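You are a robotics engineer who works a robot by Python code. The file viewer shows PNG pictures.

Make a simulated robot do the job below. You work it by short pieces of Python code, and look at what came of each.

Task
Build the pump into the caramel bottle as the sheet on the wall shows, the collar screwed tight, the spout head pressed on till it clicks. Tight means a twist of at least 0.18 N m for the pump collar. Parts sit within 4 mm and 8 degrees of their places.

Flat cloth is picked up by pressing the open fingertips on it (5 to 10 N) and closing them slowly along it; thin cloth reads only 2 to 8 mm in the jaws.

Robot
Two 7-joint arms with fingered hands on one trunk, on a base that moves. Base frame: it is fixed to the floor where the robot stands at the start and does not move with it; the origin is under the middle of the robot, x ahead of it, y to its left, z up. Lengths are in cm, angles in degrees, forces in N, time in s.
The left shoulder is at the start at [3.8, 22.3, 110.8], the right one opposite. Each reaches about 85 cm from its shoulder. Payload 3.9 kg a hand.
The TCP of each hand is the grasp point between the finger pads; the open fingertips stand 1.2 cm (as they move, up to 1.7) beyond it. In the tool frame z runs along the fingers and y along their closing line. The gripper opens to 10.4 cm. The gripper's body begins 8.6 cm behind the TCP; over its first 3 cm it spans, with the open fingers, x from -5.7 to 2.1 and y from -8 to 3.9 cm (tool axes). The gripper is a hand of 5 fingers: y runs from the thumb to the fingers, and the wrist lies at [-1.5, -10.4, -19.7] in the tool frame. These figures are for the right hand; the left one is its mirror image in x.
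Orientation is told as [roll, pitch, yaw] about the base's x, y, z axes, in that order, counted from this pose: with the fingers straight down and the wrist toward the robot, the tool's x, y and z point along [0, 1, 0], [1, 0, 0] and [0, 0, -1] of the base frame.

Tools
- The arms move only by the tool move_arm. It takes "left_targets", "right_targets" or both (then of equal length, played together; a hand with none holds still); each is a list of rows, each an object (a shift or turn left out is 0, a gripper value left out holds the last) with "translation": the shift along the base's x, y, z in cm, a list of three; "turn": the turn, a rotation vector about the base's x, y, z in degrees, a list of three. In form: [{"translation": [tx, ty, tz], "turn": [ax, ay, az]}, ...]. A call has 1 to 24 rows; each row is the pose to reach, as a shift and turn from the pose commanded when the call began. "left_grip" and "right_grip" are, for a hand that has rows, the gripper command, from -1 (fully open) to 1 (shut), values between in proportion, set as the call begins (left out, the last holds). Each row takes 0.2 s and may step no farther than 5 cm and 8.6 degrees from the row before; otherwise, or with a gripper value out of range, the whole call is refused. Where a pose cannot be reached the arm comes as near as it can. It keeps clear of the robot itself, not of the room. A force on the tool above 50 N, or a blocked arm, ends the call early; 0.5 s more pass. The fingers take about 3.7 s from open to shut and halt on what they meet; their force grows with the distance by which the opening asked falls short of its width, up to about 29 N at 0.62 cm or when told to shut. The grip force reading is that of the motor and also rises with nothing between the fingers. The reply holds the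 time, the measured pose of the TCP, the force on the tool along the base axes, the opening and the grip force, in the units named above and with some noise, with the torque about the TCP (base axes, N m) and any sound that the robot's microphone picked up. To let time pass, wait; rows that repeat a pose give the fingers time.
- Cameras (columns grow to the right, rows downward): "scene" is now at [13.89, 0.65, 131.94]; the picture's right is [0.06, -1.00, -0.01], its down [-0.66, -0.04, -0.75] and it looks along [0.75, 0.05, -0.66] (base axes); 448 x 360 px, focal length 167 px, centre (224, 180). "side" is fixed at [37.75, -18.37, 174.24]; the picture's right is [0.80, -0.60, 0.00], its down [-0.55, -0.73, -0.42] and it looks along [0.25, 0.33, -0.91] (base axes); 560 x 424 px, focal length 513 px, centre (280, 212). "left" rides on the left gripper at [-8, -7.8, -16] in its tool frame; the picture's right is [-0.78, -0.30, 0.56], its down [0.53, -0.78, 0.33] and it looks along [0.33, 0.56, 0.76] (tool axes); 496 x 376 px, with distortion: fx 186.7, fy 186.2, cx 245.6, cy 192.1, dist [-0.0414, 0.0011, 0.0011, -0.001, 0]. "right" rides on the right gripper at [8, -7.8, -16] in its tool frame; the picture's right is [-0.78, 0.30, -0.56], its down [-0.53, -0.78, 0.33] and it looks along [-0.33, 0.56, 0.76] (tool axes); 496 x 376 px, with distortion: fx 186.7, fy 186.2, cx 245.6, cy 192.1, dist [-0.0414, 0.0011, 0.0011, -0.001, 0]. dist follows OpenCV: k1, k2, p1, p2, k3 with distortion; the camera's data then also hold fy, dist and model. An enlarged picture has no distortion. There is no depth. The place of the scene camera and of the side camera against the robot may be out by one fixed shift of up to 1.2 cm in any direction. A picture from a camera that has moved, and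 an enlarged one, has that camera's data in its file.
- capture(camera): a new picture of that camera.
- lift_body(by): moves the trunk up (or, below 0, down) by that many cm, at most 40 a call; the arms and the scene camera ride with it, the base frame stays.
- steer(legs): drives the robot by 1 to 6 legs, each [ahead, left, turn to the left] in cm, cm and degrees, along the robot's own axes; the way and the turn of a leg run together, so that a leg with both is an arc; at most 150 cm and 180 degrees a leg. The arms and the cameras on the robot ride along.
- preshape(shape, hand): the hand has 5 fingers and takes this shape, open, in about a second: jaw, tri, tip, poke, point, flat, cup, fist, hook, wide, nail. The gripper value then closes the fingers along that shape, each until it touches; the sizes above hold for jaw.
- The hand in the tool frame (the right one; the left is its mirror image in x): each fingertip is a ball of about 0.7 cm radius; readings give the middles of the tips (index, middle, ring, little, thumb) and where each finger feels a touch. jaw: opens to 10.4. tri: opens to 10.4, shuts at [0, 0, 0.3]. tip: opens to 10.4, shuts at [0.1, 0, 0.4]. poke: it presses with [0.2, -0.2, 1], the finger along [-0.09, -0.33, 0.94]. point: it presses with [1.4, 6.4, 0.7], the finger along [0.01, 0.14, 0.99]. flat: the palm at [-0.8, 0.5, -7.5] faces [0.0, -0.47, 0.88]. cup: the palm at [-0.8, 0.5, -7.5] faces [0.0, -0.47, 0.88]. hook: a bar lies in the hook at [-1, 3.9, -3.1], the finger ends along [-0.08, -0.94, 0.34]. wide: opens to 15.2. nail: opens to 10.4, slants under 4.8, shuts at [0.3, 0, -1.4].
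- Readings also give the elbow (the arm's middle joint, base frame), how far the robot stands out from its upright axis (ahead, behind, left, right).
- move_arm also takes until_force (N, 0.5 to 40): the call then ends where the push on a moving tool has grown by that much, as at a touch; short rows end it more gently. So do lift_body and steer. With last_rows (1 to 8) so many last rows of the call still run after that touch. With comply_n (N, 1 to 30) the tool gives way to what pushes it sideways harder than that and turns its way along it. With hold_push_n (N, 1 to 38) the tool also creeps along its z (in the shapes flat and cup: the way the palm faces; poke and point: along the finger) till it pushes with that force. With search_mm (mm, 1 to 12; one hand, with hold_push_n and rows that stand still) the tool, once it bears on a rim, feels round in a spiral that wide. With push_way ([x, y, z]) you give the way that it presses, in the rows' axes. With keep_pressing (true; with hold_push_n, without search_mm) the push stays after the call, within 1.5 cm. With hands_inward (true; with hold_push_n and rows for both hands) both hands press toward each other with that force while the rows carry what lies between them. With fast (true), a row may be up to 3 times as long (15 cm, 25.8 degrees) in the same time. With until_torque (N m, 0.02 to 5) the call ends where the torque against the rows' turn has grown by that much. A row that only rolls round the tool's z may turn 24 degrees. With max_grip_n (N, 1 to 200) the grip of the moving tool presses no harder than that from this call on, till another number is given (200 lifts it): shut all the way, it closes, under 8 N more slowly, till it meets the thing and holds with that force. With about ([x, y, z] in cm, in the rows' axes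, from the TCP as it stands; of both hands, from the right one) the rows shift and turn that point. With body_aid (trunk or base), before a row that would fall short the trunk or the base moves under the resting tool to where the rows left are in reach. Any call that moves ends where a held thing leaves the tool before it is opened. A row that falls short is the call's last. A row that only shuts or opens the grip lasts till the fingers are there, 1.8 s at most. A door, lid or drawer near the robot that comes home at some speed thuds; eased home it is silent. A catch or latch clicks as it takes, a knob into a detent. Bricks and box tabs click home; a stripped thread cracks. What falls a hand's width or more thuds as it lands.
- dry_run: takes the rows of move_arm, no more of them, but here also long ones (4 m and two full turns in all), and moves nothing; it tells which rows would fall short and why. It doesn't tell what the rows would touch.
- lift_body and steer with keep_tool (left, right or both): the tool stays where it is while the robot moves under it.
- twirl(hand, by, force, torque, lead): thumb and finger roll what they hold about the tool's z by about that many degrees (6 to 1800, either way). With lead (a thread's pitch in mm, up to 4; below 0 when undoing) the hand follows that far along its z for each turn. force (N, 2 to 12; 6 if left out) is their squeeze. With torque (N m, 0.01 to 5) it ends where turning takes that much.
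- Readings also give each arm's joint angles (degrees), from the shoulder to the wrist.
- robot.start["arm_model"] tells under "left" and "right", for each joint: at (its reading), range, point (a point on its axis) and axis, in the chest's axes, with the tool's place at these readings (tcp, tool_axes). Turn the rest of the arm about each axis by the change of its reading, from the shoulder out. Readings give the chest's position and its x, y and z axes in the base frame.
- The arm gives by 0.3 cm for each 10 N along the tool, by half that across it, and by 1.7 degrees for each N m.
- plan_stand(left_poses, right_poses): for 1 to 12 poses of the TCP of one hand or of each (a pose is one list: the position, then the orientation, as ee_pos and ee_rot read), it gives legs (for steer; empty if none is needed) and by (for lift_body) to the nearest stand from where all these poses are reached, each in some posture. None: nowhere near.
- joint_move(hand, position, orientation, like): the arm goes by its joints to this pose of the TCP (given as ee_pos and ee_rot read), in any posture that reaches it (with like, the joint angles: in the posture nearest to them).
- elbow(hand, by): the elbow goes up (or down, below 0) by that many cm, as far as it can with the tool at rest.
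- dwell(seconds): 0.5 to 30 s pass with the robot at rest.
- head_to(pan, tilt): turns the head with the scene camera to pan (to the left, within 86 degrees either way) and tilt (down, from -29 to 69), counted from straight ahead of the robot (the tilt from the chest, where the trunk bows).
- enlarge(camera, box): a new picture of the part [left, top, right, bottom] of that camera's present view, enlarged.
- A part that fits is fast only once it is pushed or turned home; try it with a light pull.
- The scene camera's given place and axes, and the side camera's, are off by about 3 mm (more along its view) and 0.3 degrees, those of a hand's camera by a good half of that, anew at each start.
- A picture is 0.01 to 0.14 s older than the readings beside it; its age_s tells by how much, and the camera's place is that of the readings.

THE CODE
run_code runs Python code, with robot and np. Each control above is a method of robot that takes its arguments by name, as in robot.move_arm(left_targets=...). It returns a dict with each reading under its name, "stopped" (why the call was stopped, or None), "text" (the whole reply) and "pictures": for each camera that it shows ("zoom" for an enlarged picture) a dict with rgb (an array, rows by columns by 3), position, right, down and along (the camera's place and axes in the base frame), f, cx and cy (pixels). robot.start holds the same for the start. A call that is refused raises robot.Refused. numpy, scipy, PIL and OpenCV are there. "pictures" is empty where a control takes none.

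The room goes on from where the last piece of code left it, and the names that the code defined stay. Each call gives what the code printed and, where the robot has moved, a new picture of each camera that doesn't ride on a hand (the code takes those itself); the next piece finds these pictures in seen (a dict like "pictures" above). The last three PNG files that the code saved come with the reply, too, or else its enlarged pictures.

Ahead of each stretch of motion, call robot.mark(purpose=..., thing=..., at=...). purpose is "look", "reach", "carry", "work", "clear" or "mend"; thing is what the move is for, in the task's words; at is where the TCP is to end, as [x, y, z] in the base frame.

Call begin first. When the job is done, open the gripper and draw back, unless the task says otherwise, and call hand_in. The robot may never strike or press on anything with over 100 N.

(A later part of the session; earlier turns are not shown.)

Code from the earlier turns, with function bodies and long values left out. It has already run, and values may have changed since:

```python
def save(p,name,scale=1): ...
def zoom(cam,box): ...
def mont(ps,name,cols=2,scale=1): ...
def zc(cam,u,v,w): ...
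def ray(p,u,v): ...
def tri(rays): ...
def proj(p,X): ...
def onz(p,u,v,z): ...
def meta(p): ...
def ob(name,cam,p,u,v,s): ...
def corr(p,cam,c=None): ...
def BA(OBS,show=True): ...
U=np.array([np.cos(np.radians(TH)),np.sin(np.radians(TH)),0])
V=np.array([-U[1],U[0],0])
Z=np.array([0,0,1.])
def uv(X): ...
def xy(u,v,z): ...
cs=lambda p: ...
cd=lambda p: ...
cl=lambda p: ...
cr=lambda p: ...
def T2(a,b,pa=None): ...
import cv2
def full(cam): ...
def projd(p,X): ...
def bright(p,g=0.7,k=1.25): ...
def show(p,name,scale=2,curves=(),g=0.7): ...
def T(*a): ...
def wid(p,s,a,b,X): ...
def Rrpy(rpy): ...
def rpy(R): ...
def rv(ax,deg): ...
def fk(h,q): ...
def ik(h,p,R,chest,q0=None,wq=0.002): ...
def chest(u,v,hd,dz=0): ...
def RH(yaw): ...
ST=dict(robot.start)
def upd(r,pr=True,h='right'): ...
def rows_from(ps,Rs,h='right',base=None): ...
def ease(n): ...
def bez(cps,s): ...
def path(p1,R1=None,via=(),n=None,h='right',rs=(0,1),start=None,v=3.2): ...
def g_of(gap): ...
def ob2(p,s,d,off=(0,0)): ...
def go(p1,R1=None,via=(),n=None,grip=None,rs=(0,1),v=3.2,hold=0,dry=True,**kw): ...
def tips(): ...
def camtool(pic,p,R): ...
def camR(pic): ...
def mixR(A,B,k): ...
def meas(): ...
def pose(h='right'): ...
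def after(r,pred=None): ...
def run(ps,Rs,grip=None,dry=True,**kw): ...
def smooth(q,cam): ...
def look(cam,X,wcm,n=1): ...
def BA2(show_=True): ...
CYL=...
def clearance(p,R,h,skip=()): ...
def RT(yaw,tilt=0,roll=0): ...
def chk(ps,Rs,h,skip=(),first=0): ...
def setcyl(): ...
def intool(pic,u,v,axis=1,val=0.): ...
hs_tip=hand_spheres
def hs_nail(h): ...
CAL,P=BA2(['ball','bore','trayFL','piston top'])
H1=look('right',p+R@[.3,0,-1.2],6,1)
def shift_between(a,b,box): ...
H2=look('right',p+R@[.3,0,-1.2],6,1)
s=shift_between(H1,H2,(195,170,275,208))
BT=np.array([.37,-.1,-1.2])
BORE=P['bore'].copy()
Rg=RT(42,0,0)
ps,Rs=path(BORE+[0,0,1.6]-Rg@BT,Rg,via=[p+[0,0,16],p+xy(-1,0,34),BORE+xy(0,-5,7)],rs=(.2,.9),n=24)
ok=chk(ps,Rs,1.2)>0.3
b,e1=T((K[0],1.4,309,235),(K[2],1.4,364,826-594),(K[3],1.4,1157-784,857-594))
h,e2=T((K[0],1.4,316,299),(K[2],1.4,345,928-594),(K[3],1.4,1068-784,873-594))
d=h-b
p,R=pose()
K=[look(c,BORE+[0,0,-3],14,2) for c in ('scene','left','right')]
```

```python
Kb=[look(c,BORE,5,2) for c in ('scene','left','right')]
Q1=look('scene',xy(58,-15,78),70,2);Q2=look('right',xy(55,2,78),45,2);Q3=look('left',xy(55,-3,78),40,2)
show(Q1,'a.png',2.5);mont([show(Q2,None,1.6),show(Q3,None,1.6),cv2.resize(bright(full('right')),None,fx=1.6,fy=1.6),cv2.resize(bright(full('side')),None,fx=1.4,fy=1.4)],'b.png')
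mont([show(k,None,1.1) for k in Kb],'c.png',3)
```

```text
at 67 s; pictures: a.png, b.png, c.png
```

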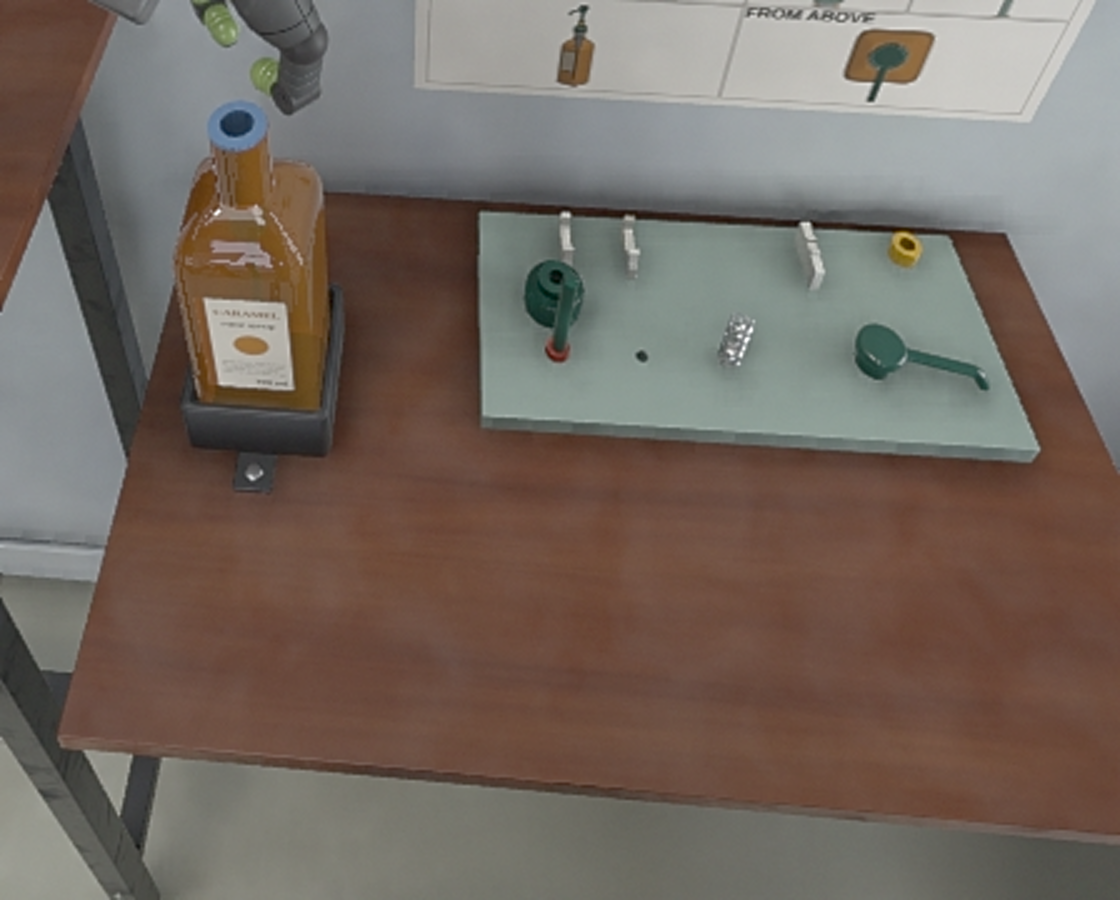

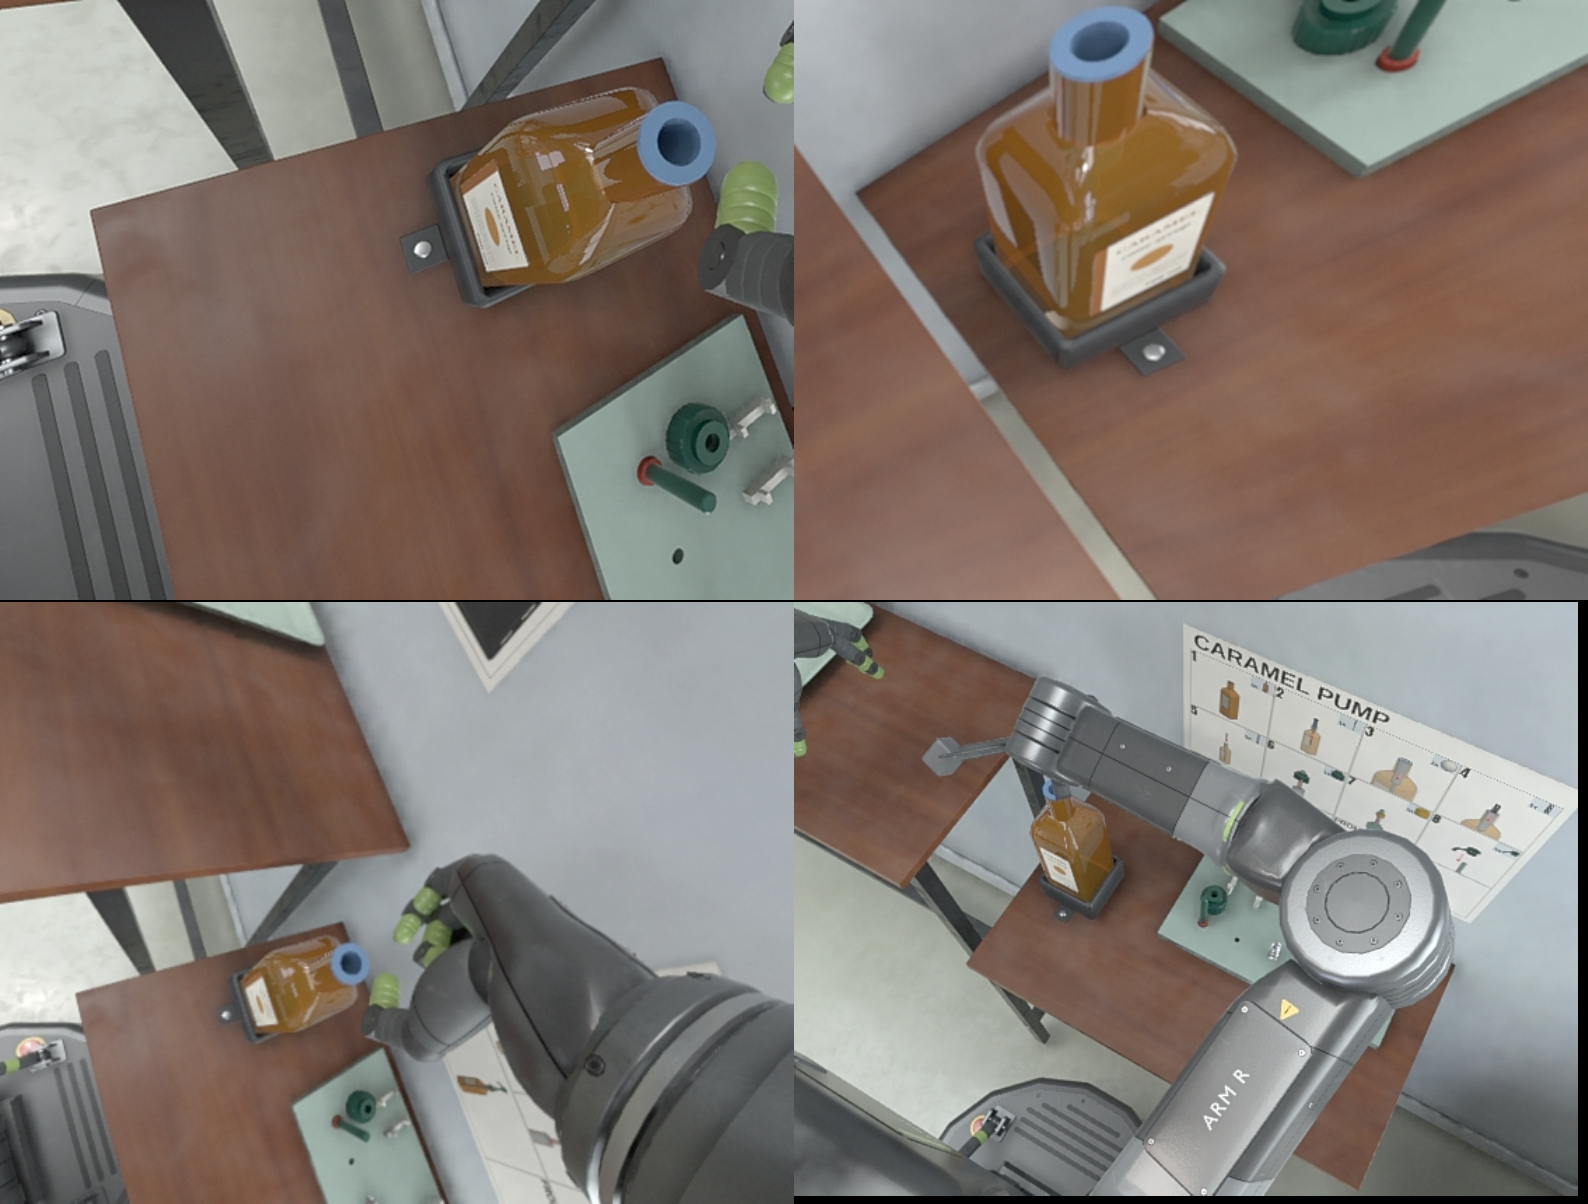

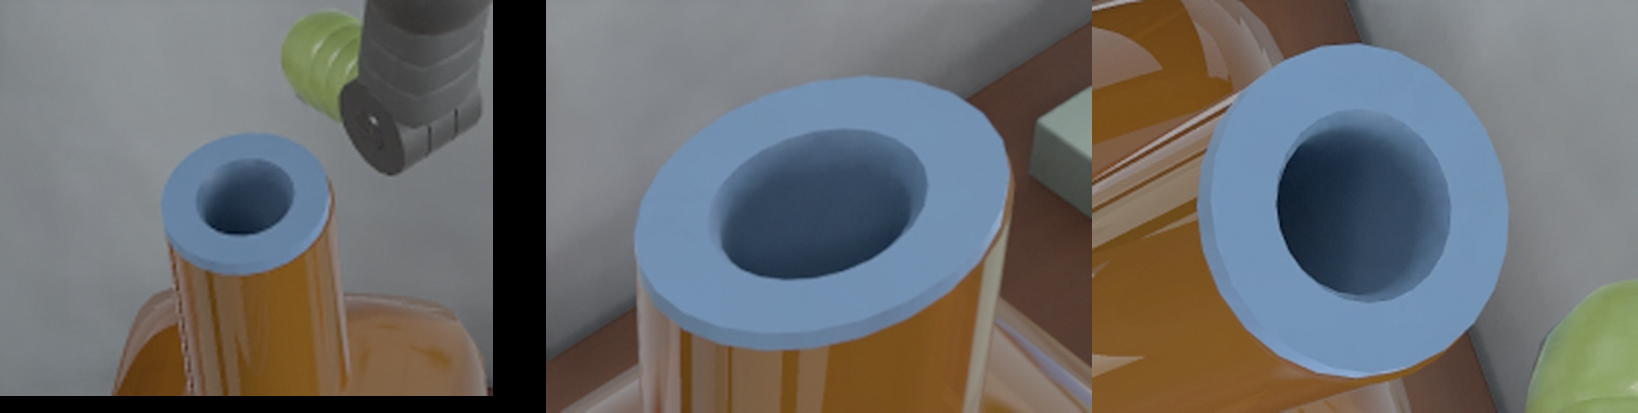

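```python
ob2(Kb[0],1.1,{'bore':(245.5,196.5)});ob2(Kb[1],1.1,{'bore':(818.5,203)},(546,0));ob2(Kb[2],1.1,{'bore':(1364.5,205.5)},(1092,0))
hand_spheres=hs_tip
SP=xy(63.42,-26.06,84.35)
robot.mark(purpose='reach',thing='spring',at=(SP+[0,0,-0.4]).tolist())
after(robot.preshape(shape='tip',hand='right'),pose())
go(xy(68.0,-4.2,106),RT(6),n=8,grip=g_of(2.6))
HB=look('right',BORE,4,3);show(HB,'a.png',2,g=0.5);
```

```text
t 67.9 stop None | uvz [ 61.34   2.84 107.35] rpy [ 0.1  -0.1  42.35] F [-0.78 -0.53  0.5 ] M [ 0.   -0.02 -0.01] gap 9.71 grip 0.1 elb [ 47. -34. 134.] q [ 111.   13. -107.   99.   79.  -48.   52.]
   EST [ 61.43   2.85 107.36] [ 0.06 -0.01 42.12] innov [-0.01  0.03  0.06] tips [-0.03, 5.71, 0.33] [0.06, -5.8, 0.17]
t 70.5 stop None | uvz [ 67.98  -4.13 105.97] rpy [0.   0.3  6.25] F [ 0.18 -0.08  0.3 ] M [ 0.    0.   -0.02] gap 2.26 grip 0.0 elb [ 47. -34. 134.] q [ 112.   13. -112.   93.   72.  -62.   82.]
    {"right joints allow a turn about the tool's z of": [100.0, -130.0]}
   EST [ 68.    -4.18 105.98] [-0.02  0.1   6.08] innov [ 0.01  0.06 -0.08] tips [-0.01, 1.93, 0.44] [-0.03, -2.01, 0.33]
at 70 s; pictures: scene, side, a.png
```

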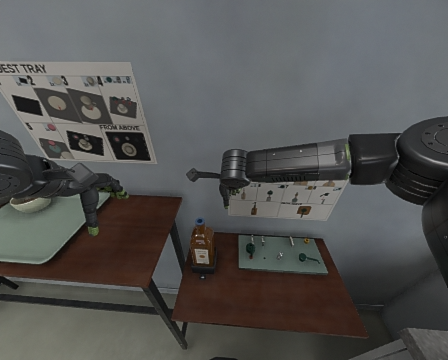

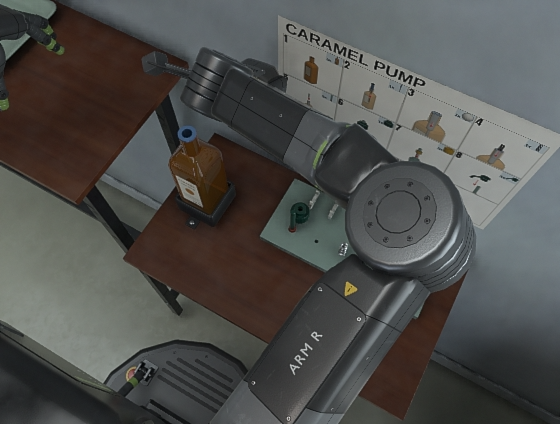

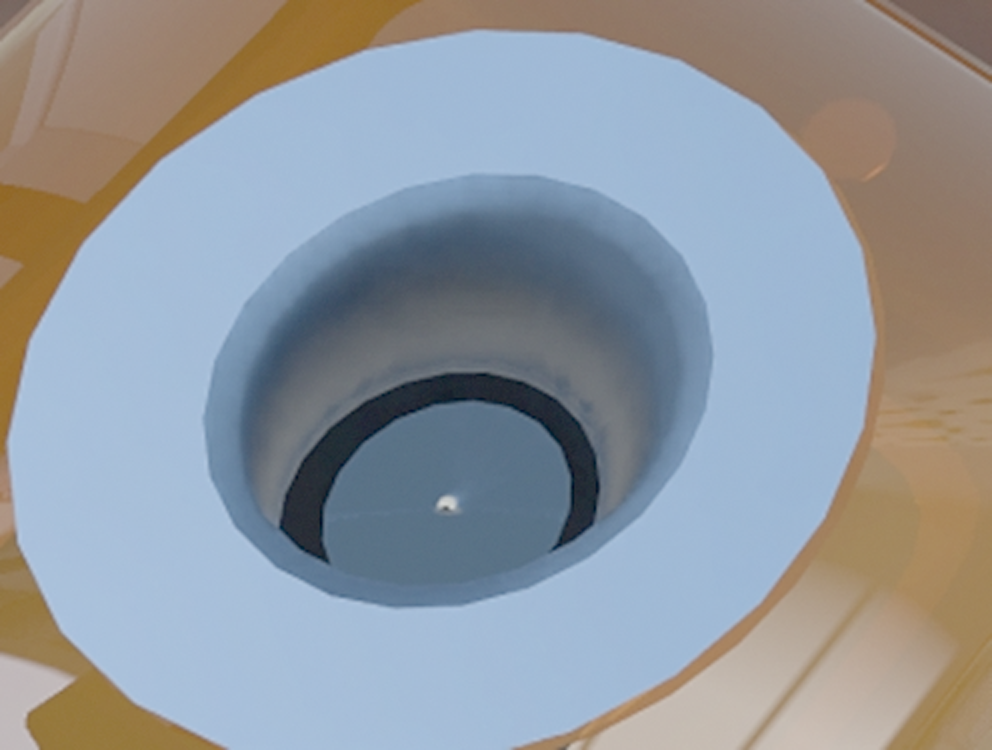

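```python
ob2(HB,2,{'bore':(459,390.5)})
CAL,P=BA2(['ball','bore','piston top','spring top'])
Rs_=RT(12)
p,R=pose()
ps,Rs=path(SP+[0,0,2.6],Rs_,via=[xy(66,-20,107),SP+[0,0,14]])
chk(ps,Rs,2)
run(ps,Rs)
p,R=pose()
K=[look(c,SP+[0,0,-2],8,2) for c in ('right','scene','side')]
cur=[circ for circ in [np.array([SP+[0,0,z]+.69*(np.cos(a)*U+np.sin(a)*V) for a in np.linspace(0,6.28,30)]) for z in (0,-4.7)]]
show(K[0],'a.png',2,cur);mont([show(k,None,1.3,cur) for k in K[1:]],'b.png')
```

```text
rms 1.0133023601097946 base [ 0.09 -0.01 -0.02] lastN [ 0.08 -0.02  0.06  0.01  0.02 -0.  ]
[[ 0.52 -0.25 -0.65  0.14 -0.2   0.12]
 [ 0.4  -1.    0.39  0.16  0.27 -0.07]
 [ 0.07  0.22  0.03  0.04 -0.01  0.04]
 [ 0.03 -0.04 -0.17 -0.17 -0.07 -0.14]]
ball [ 63.42 -20.54  80.15] [0.03 0.04 0.08]
bore [ 60.99   3.77 103.79] [0.04 0.05 0.05]
piston top [ 63.44 -15.06  87.9 ] [0.03 0.04 0.07]
spring top [ 63.37 -26.07  84.33] [0.09 0.05 0.14]
rows 14 min clearance (('spring', 1.81), 13)
t 73.5 stop None | uvz [ 63.26 -26.    86.96] rpy [-0.1   0.   12.15] F [ 0.38 -0.39  0.4 ] M [ 0.01 -0.04 -0.01] gap 2.63 grip 0.0 elb [ 40. -52. 123.] q [  92.   48. -124.  109.   35.  -43.   80.]
    {"right joints allow a turn about the tool's z of": [130.0, -30.0]}
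   EST [ 63.38 -26.07  86.96] [-0.02  0.02 12.04] innov [-0.14 -0.04  0.04] tips [-0.06, 2.03, 0.45] [-0.05, -2.11, 0.32]
at 74 s; pictures: scene, side, a.png, b.png
```

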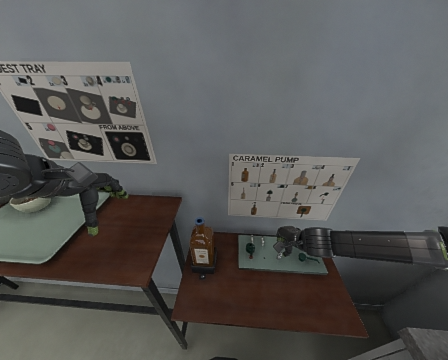

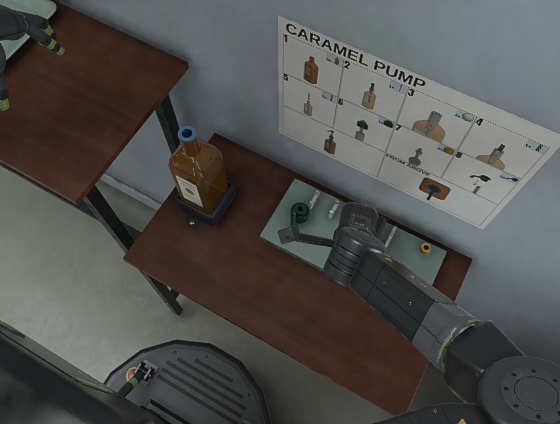

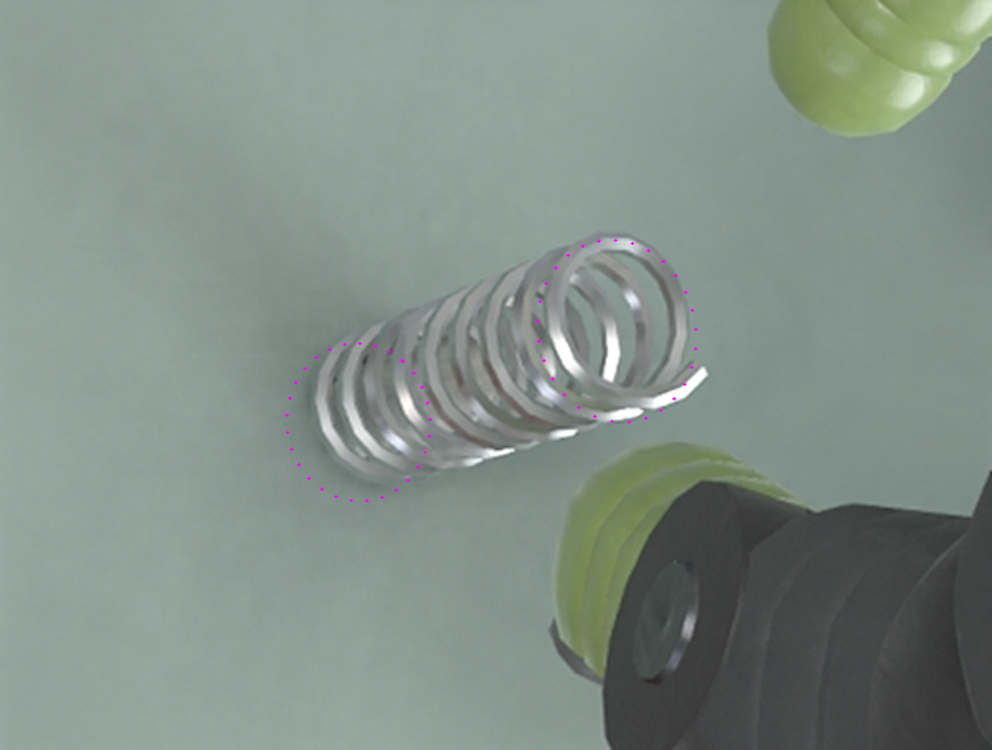

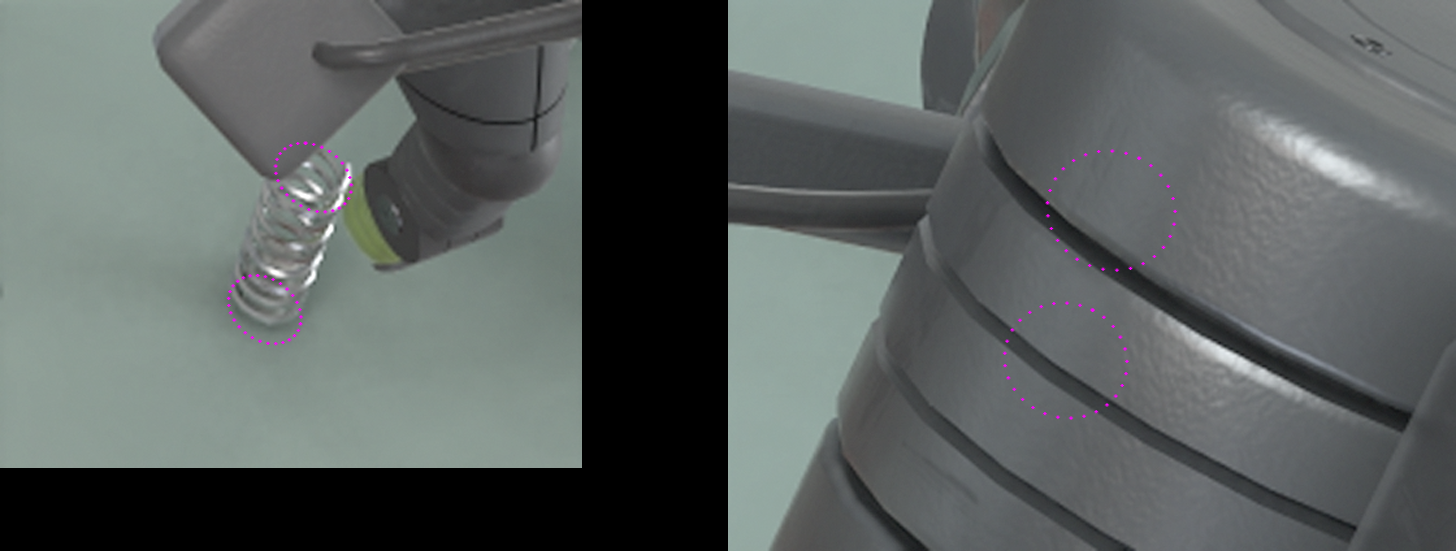

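```python
p,R=pose()
pg=xy(63.46,-26.03,83.68)-Rs_@[-.02,-.03,.37]
go(pg,Rs_,n=5)
p,R=pose()
run([p],[R],grip=1,max_grip_n=9)
p,R=pose();H0=look('right',p+R@[0,0,1.8],8,1)
if 0.6<ST['right_finger_gap']<1.6 and ST['right_grip_force']>3:
    robot.mark(purpose='carry',thing='spring',at=(P['bore']+[0,0,1.4]).tolist())
    go(p+[0,0,3],R,n=6,until_force=5)
p,R=pose();H1=look('right',p+R@[0,0,1.8],8,1)
def circ(c,r,ax=Z,n=30):
    ax=np.array(ax)/np.linalg.norm(ax);a=np.cross(ax,U);a/=np.linalg.norm(a);b=np.cross(ax,a)
    return np.array([c+r*(np.cos(t)*a+np.sin(t)*b) for t in np.linspace(0,2*np.pi,n,endpoint=False)])
mont([show(H0,None,1.6),show(H1,None,1.6,[circ(p+R@[0,0,z],.69) for z in (-.3,4.2)])],'a.png')
```

```text
t 75.0 stop None | uvz [ 63.59 -25.88  83.99] rpy [-0.1  -0.1  12.15] F [ 0.36  0.06 -0.4 ] M [-0.04  0.01  0.  ] gap 2.63 grip 0.1 elb [ 41. -51. 121.] q [  87.   47. -123.  106.   31.  -41.   82.]
    {"right joints allow a turn about the tool's z of": [140.0, -30.0]}
   EST [ 63.51 -25.98  84.04] [-0.03 -0.01 12.05] innov [ 0.1   0.08 -0.03] tips [-0.06, 2.03, 0.45] [-0.05, -2.11, 0.32]
t 76.5 stop None | uvz [ 63.6  -25.92  83.98] rpy [-0.1  -0.1  12.15] F [0.57 0.29 1.2 ] M [-0.02 -0.04  0.02] gap 0.77 grip 9.7 elb [ 41. -51. 121.] q [  87.   47. -123.  106.   31.  -41.   83.]
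    {'left_mean force': [-0.18, 0.01, 0.0], 'right_mean force': [-0.16, 0.22, -0.02], 'right_touch': [[0.02, 0.74, 0.38], None, None, None, [0.03, -0.72, 0.36]], "right joints allow a turn about the tool's z of": [140.0, -30.0]}
   EST [ 63.54 -25.97  84.03] [-0.05 -0.02 12.08] innov [ 0.08  0.03 -0.03] tips [0.08, 1.1, 0.42] [0.06, -1.25, 0.38]
t 78.3 stop None | uvz [ 63.53 -26.05  87.11] rpy [-0.1   0.   12.15] F [ 0.23 -0.21 -0.3 ] M [ 0.01 -0.01  0.02] gap 0.79 grip 9.0 elb [ 40. -52. 123.] q [  92.   48. -124.  109.   35.  -43.   80.]
    {'right_touch': [[0.06, 0.7, 0.34], None, None, None, [0.13, -0.65, 0.25]], "right joints allow a turn about the tool's z of": [130.0, -30.0]}
   EST [ 63.52 -26.    87.05] [-0.07 -0.01 12.09] innov [-0.05 -0.08  0.07] tips [0.09, 1.1, 0.38] [0.01, -1.1, 0.27]
at 78 s; pictures: scene, side, a.png
```

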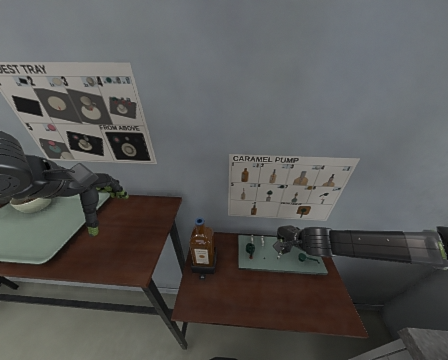

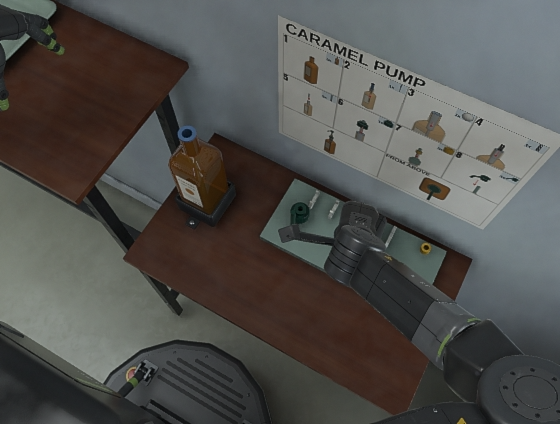

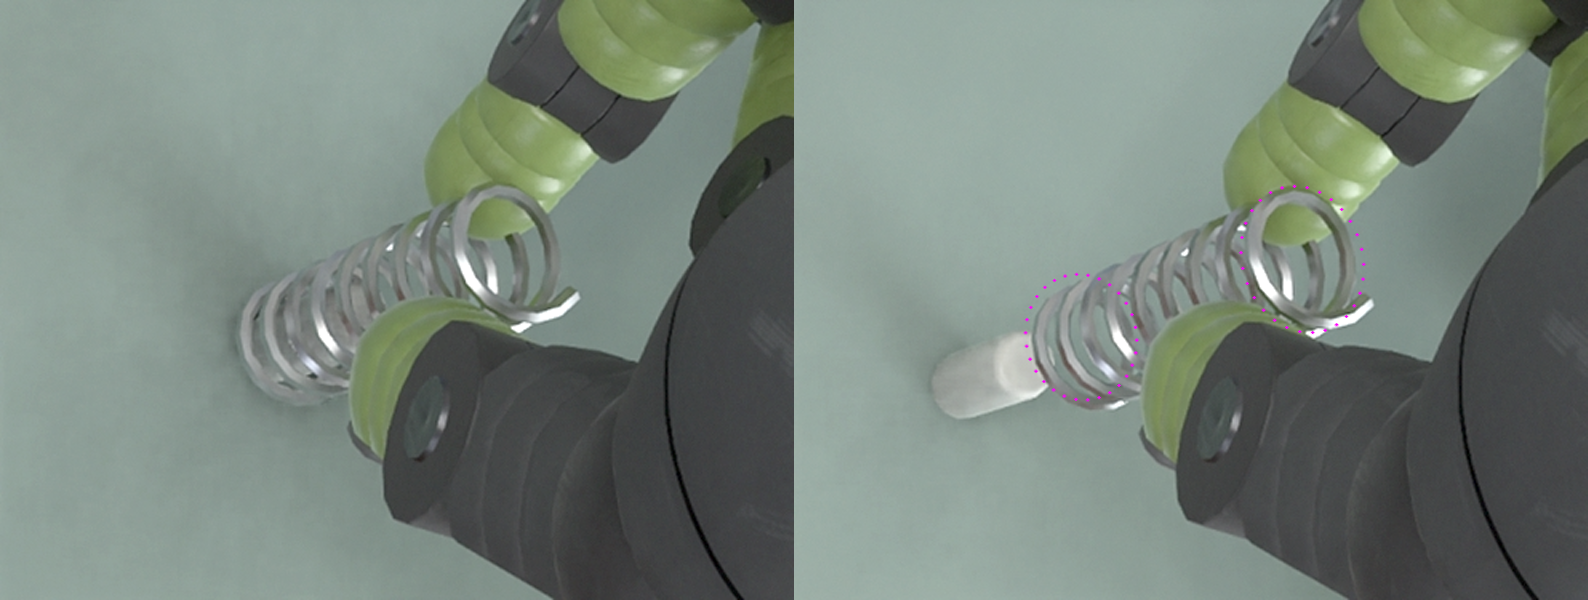

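```python
def load_clear(ps,Rs,off,r,skip=()):
    m=(9e9,)
    for i,(a,b) in enumerate(zip(ps,Rs)):
        c=uv(a+b@off)
        for k,(u,v,rr,zt) in CYL.items():
            if k in skip: continue
            d=np.hypot(max(np.hypot(c[0]-u,c[1]-v)-rr-r,0),max(c[2]-zt,0))
            if d<m[0]: m=(round(d,2),k,i)
    print('load clearance',m);return m[0]
CYL.pop('spring');CYL['neck']=(61,3.77,1.55,103.8)
BORE=P['bore'].copy()
p,R=pose();Rg=RT(42)
pg=BORE+[0,0,5.1]-Rg@[0,-.03,0]
ps,Rs=path(pg,Rg,via=[p+[0,0,14],p+xy(-1,6,27),pg+xy(0,-5,4)],rs=(.15,.9))
if load_clear(ps,Rs,[0,0,4.4],.7)>.5 and chk(ps,Rs,1.2)>1:
    run(ps,Rs)
p,R=pose()
K=[look(c,BORE+[0,0,1.6],6,2) for c in ('scene','left','right')]
cur=[circ(p+R@[0,-.03,z],.69) for z in (-.3,4.2)]+[circ(BORE,.885)]
mont([show(k,None,1.6,cur) for k in K],'a.png',2)
```

```text
load clearance (np.float64(0.69), 'neck', 19)
rows 20 min clearance (('neck', 3.94), 19)
t 82.7 stop None | uvz [ 61.04   3.98 109.05] rpy [-0.1  -0.1  41.85] F [0.13 0.05 0.5 ] M [0. 0. 0.] gap 0.79 grip 9.0 elb [ 47. -33. 136.] q [ 114.   11. -108.   98.   82.  -48.   53.]
    {'right_touch': [[0.06, 0.56, 0.45], None, None, None, [0.08, -0.72, 0.25]], "right joints allow a turn about the tool's z of": [100.0, -120.0]}
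   EST [ 61.01   3.82 108.92] [-0.01 -0.02 41.95] innov [-0.    0.12  0.09] tips [0.09, 1.1, 0.38] [0.01, -1.1, 0.27]
at 83 s; pictures: scene, side, a.png
```

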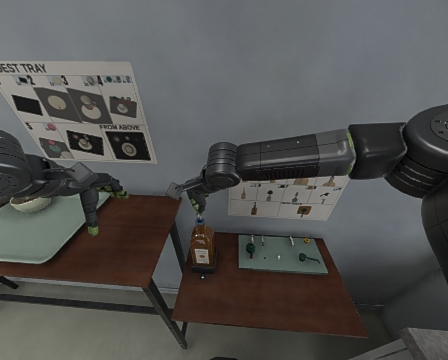

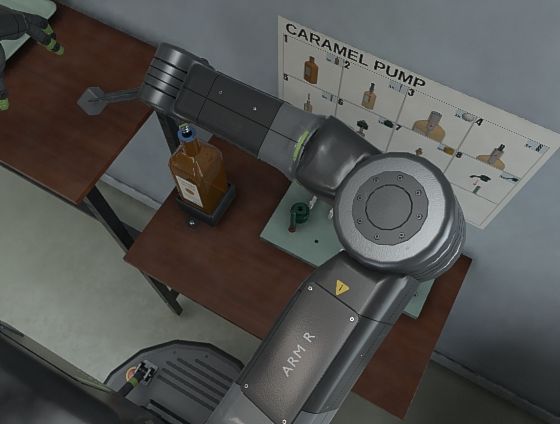

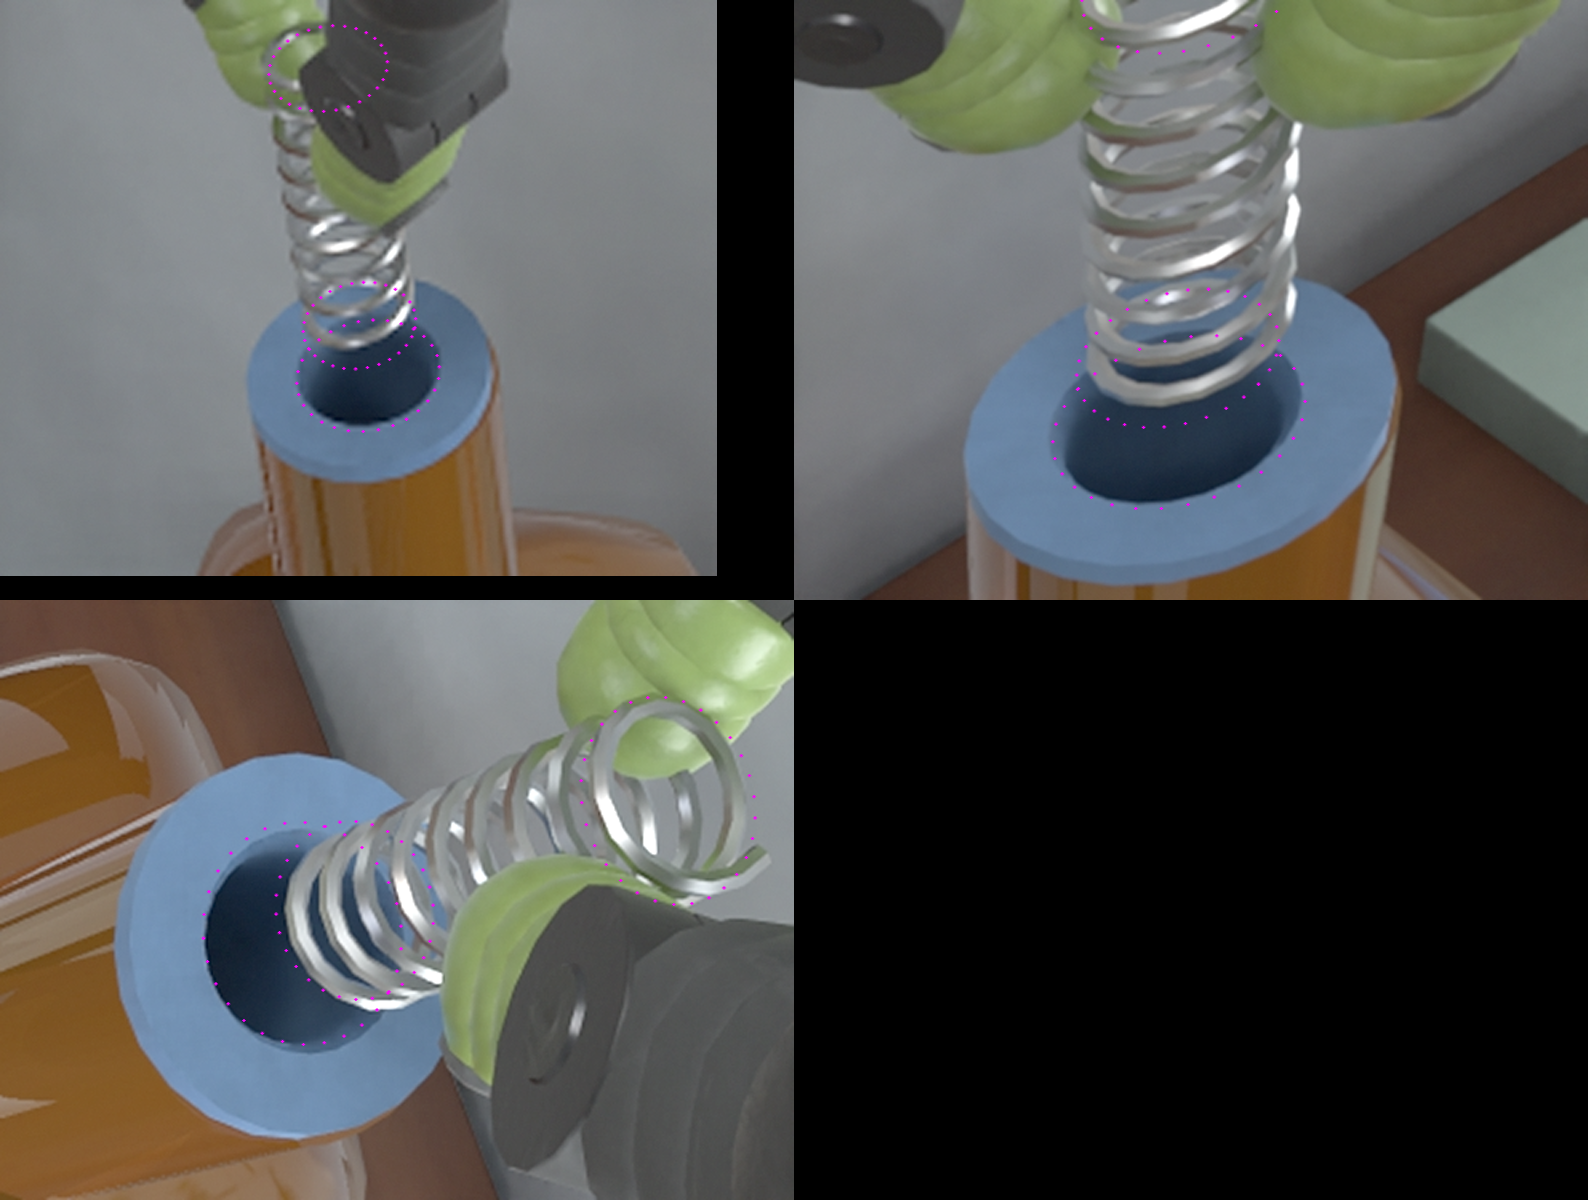

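```python
p,R=pose()
p1=p+xy(0.09,0.01,0)
ps=[p1+[0,0,-z] for z in np.linspace(.3,3.6,9)]
r=run(ps,[R]*9,until_force=2.5)
p,R=pose()
K=[look(c,BORE+[0,0,.6],6,1) for c in ('scene','left','right')]
mont([show(k,None,1.1) for k in K],'a.png',3)
```

```text
t 84.9 stop None | uvz [ 61.11   3.86 105.23] rpy [-0.1  -0.1  41.85] F [-0.11  0.49  0.4 ] M [-0.02  0.02  0.  ] gap 0.79 grip 8.9 elb [ 48. -33. 134.] q [ 111.   10. -111.   98.   76.  -46.   57.]
    {'right_touch': [[-0.07, 0.59, 0.44], None, None, None, [0.17, -0.66, 0.22]], "right joints allow a turn about the tool's z of": [120.0, -120.0]}
   EST [ 61.11   3.84 105.3 ] [-0.02 -0.04 41.91] innov [ 0.05  0.02 -0.08] tips [0.09, 1.1, 0.38] [0.01, -1.1, 0.27]
at 85 s; pictures: scene, side, a.png
```

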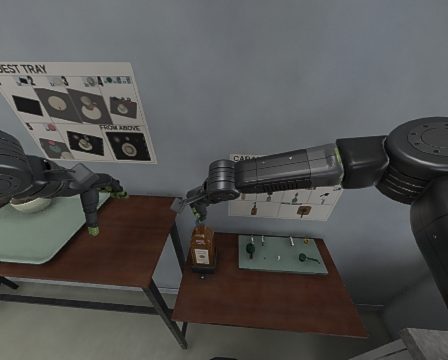

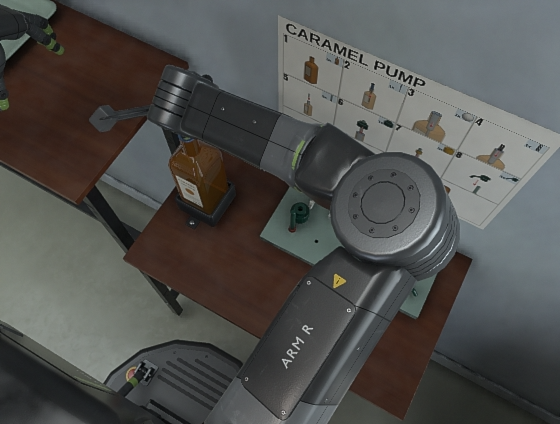

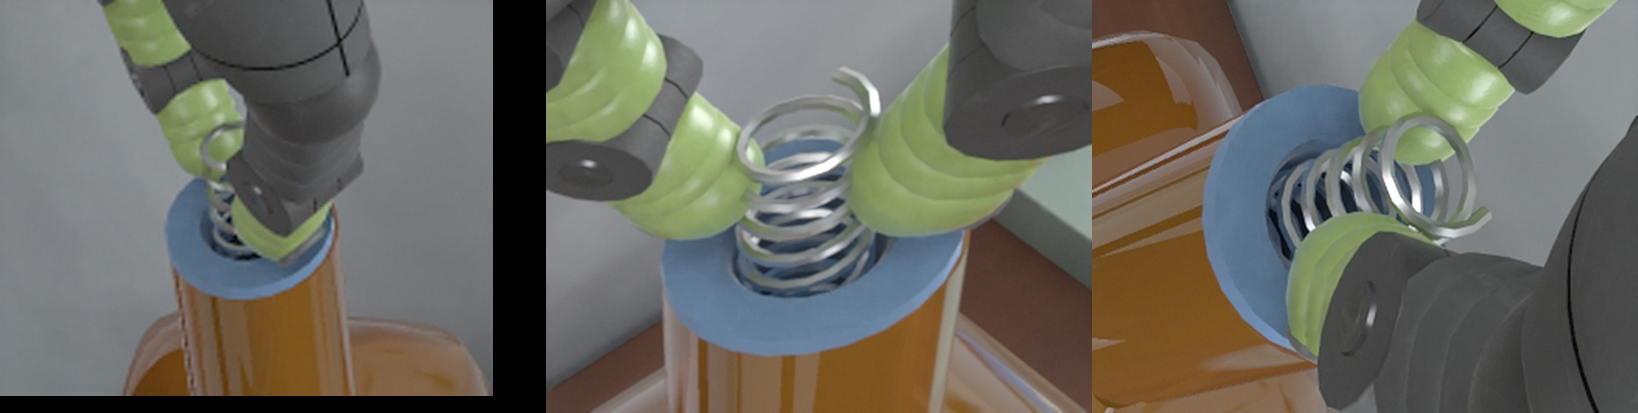

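```python
p,R=pose()
robot.mark(purpose='clear',thing='spring',at=(p+[0,0,2]).tolist())
run([p],[R],grip=g_of(2.1),max_grip_n=30)
K=[look(c,BORE,5,1) for c in ('scene','left','right')]
mont([show(k,None,1.1,g=.55) for k in K],'a.png',3)
```

```text
t 86.6 stop None | uvz [ 61.11   3.86 105.24] rpy [-0.1  -0.2  41.85] F [-0.61 -0.38 -0.5 ] M [ 0.    0.   -0.02] gap 1.84 grip 0.1 elb [ 48. -33. 134.] q [ 111.   11. -111.   98.   76.  -46.   57.]
    {'left_mean force': [-0.07, -0.03, -0.03], 'right_mean force': [-0.09, 0.11, -0.31], "right joints allow a turn about the tool's z of": [120.0, -120.0]}
   EST [ 61.13   3.84 105.28] [-0.03 -0.07 41.88] innov [ 0.04  0.01 -0.05] tips [-0.02, 1.81, 0.5] [0.01, -1.88, 0.33]
at 87 s; pictures: scene, side, a.png
```

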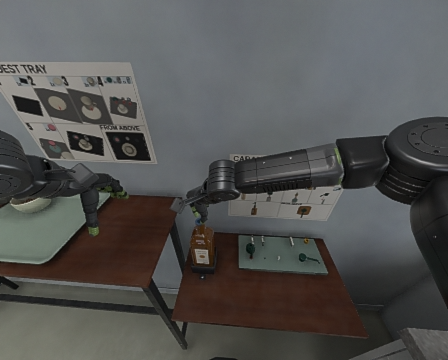

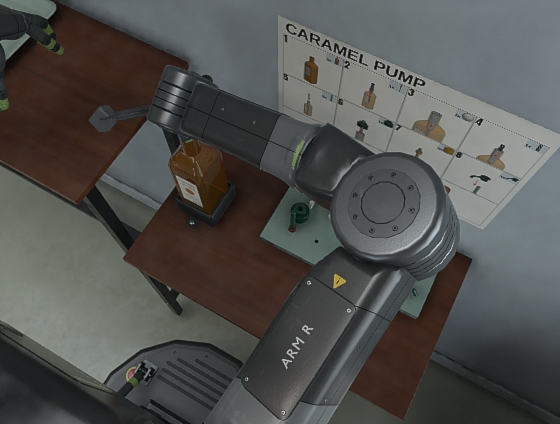

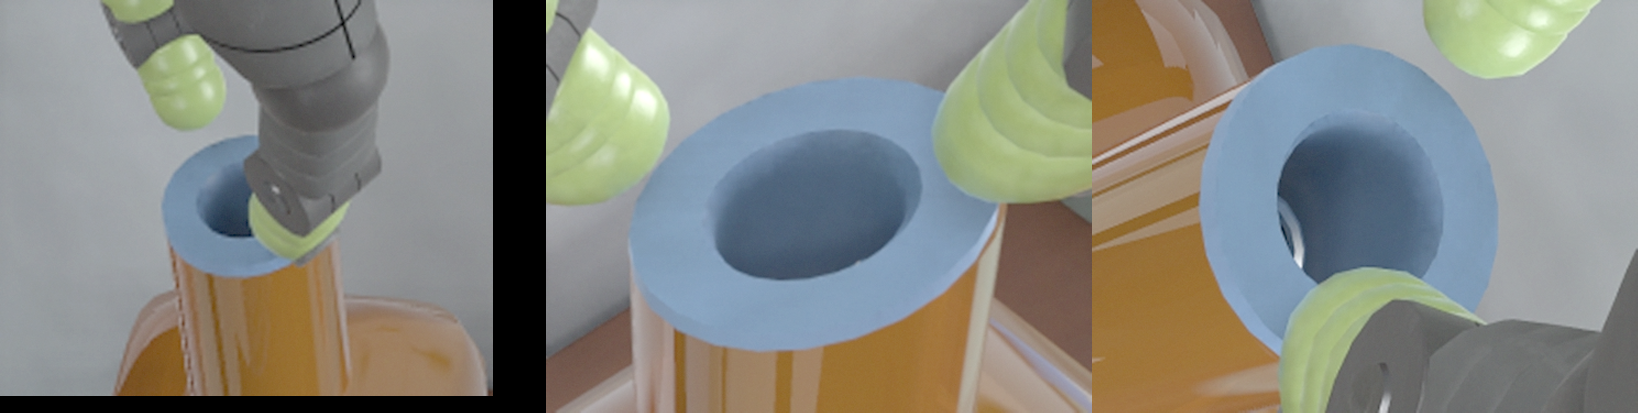

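```python
PT=P['piston top'].copy()
robot.mark(purpose='reach',thing='piston',at=(PT+[0,0,-0.6]).tolist())
p,R=pose();Rg=RT(42)
ps,Rs=path(PT+[0,0,2.2],Rg,via=[p+xy(0,-4,7),PT+[0,0,22]])
if chk(ps,Rs,1.85)>0.4: run(ps,Rs)
p,R=pose()
K=[look(c,PT+[0,0,-3.5],10,2) for c in ('scene','left','right')]
cur=[circ(PT,.42),circ(PT+[0,0,-7.55],.765),circ(PT+[0,0,-8.25],.765)]
mont([show(k,None,1.6,cur) for k in K],'a.png',2)
```

```text
rows 15 min clearance (('neck', 0.91), 0)
t 90.0 stop None | uvz [ 63.47 -14.99  90.12] rpy [ 0.3   0.   41.85] F [ 0.95 -0.32 -0.7 ] M [ 0.01 -0.03  0.01] gap 1.84 grip 0.0 elb [ 44. -47. 124.] q [  94.   37. -120.  104.   57.  -31.   45.]
    {"right joints allow a turn about the tool's z of": [150.0, -10.0]}
   EST [ 63.46 -15.04  90.11] [ 0.06  0.01 41.96] innov [0.05 0.06 0.04] tips [-0.02, 1.81, 0.5] [0.01, -1.88, 0.33]
at 90 s; pictures: scene, side, a.png
```

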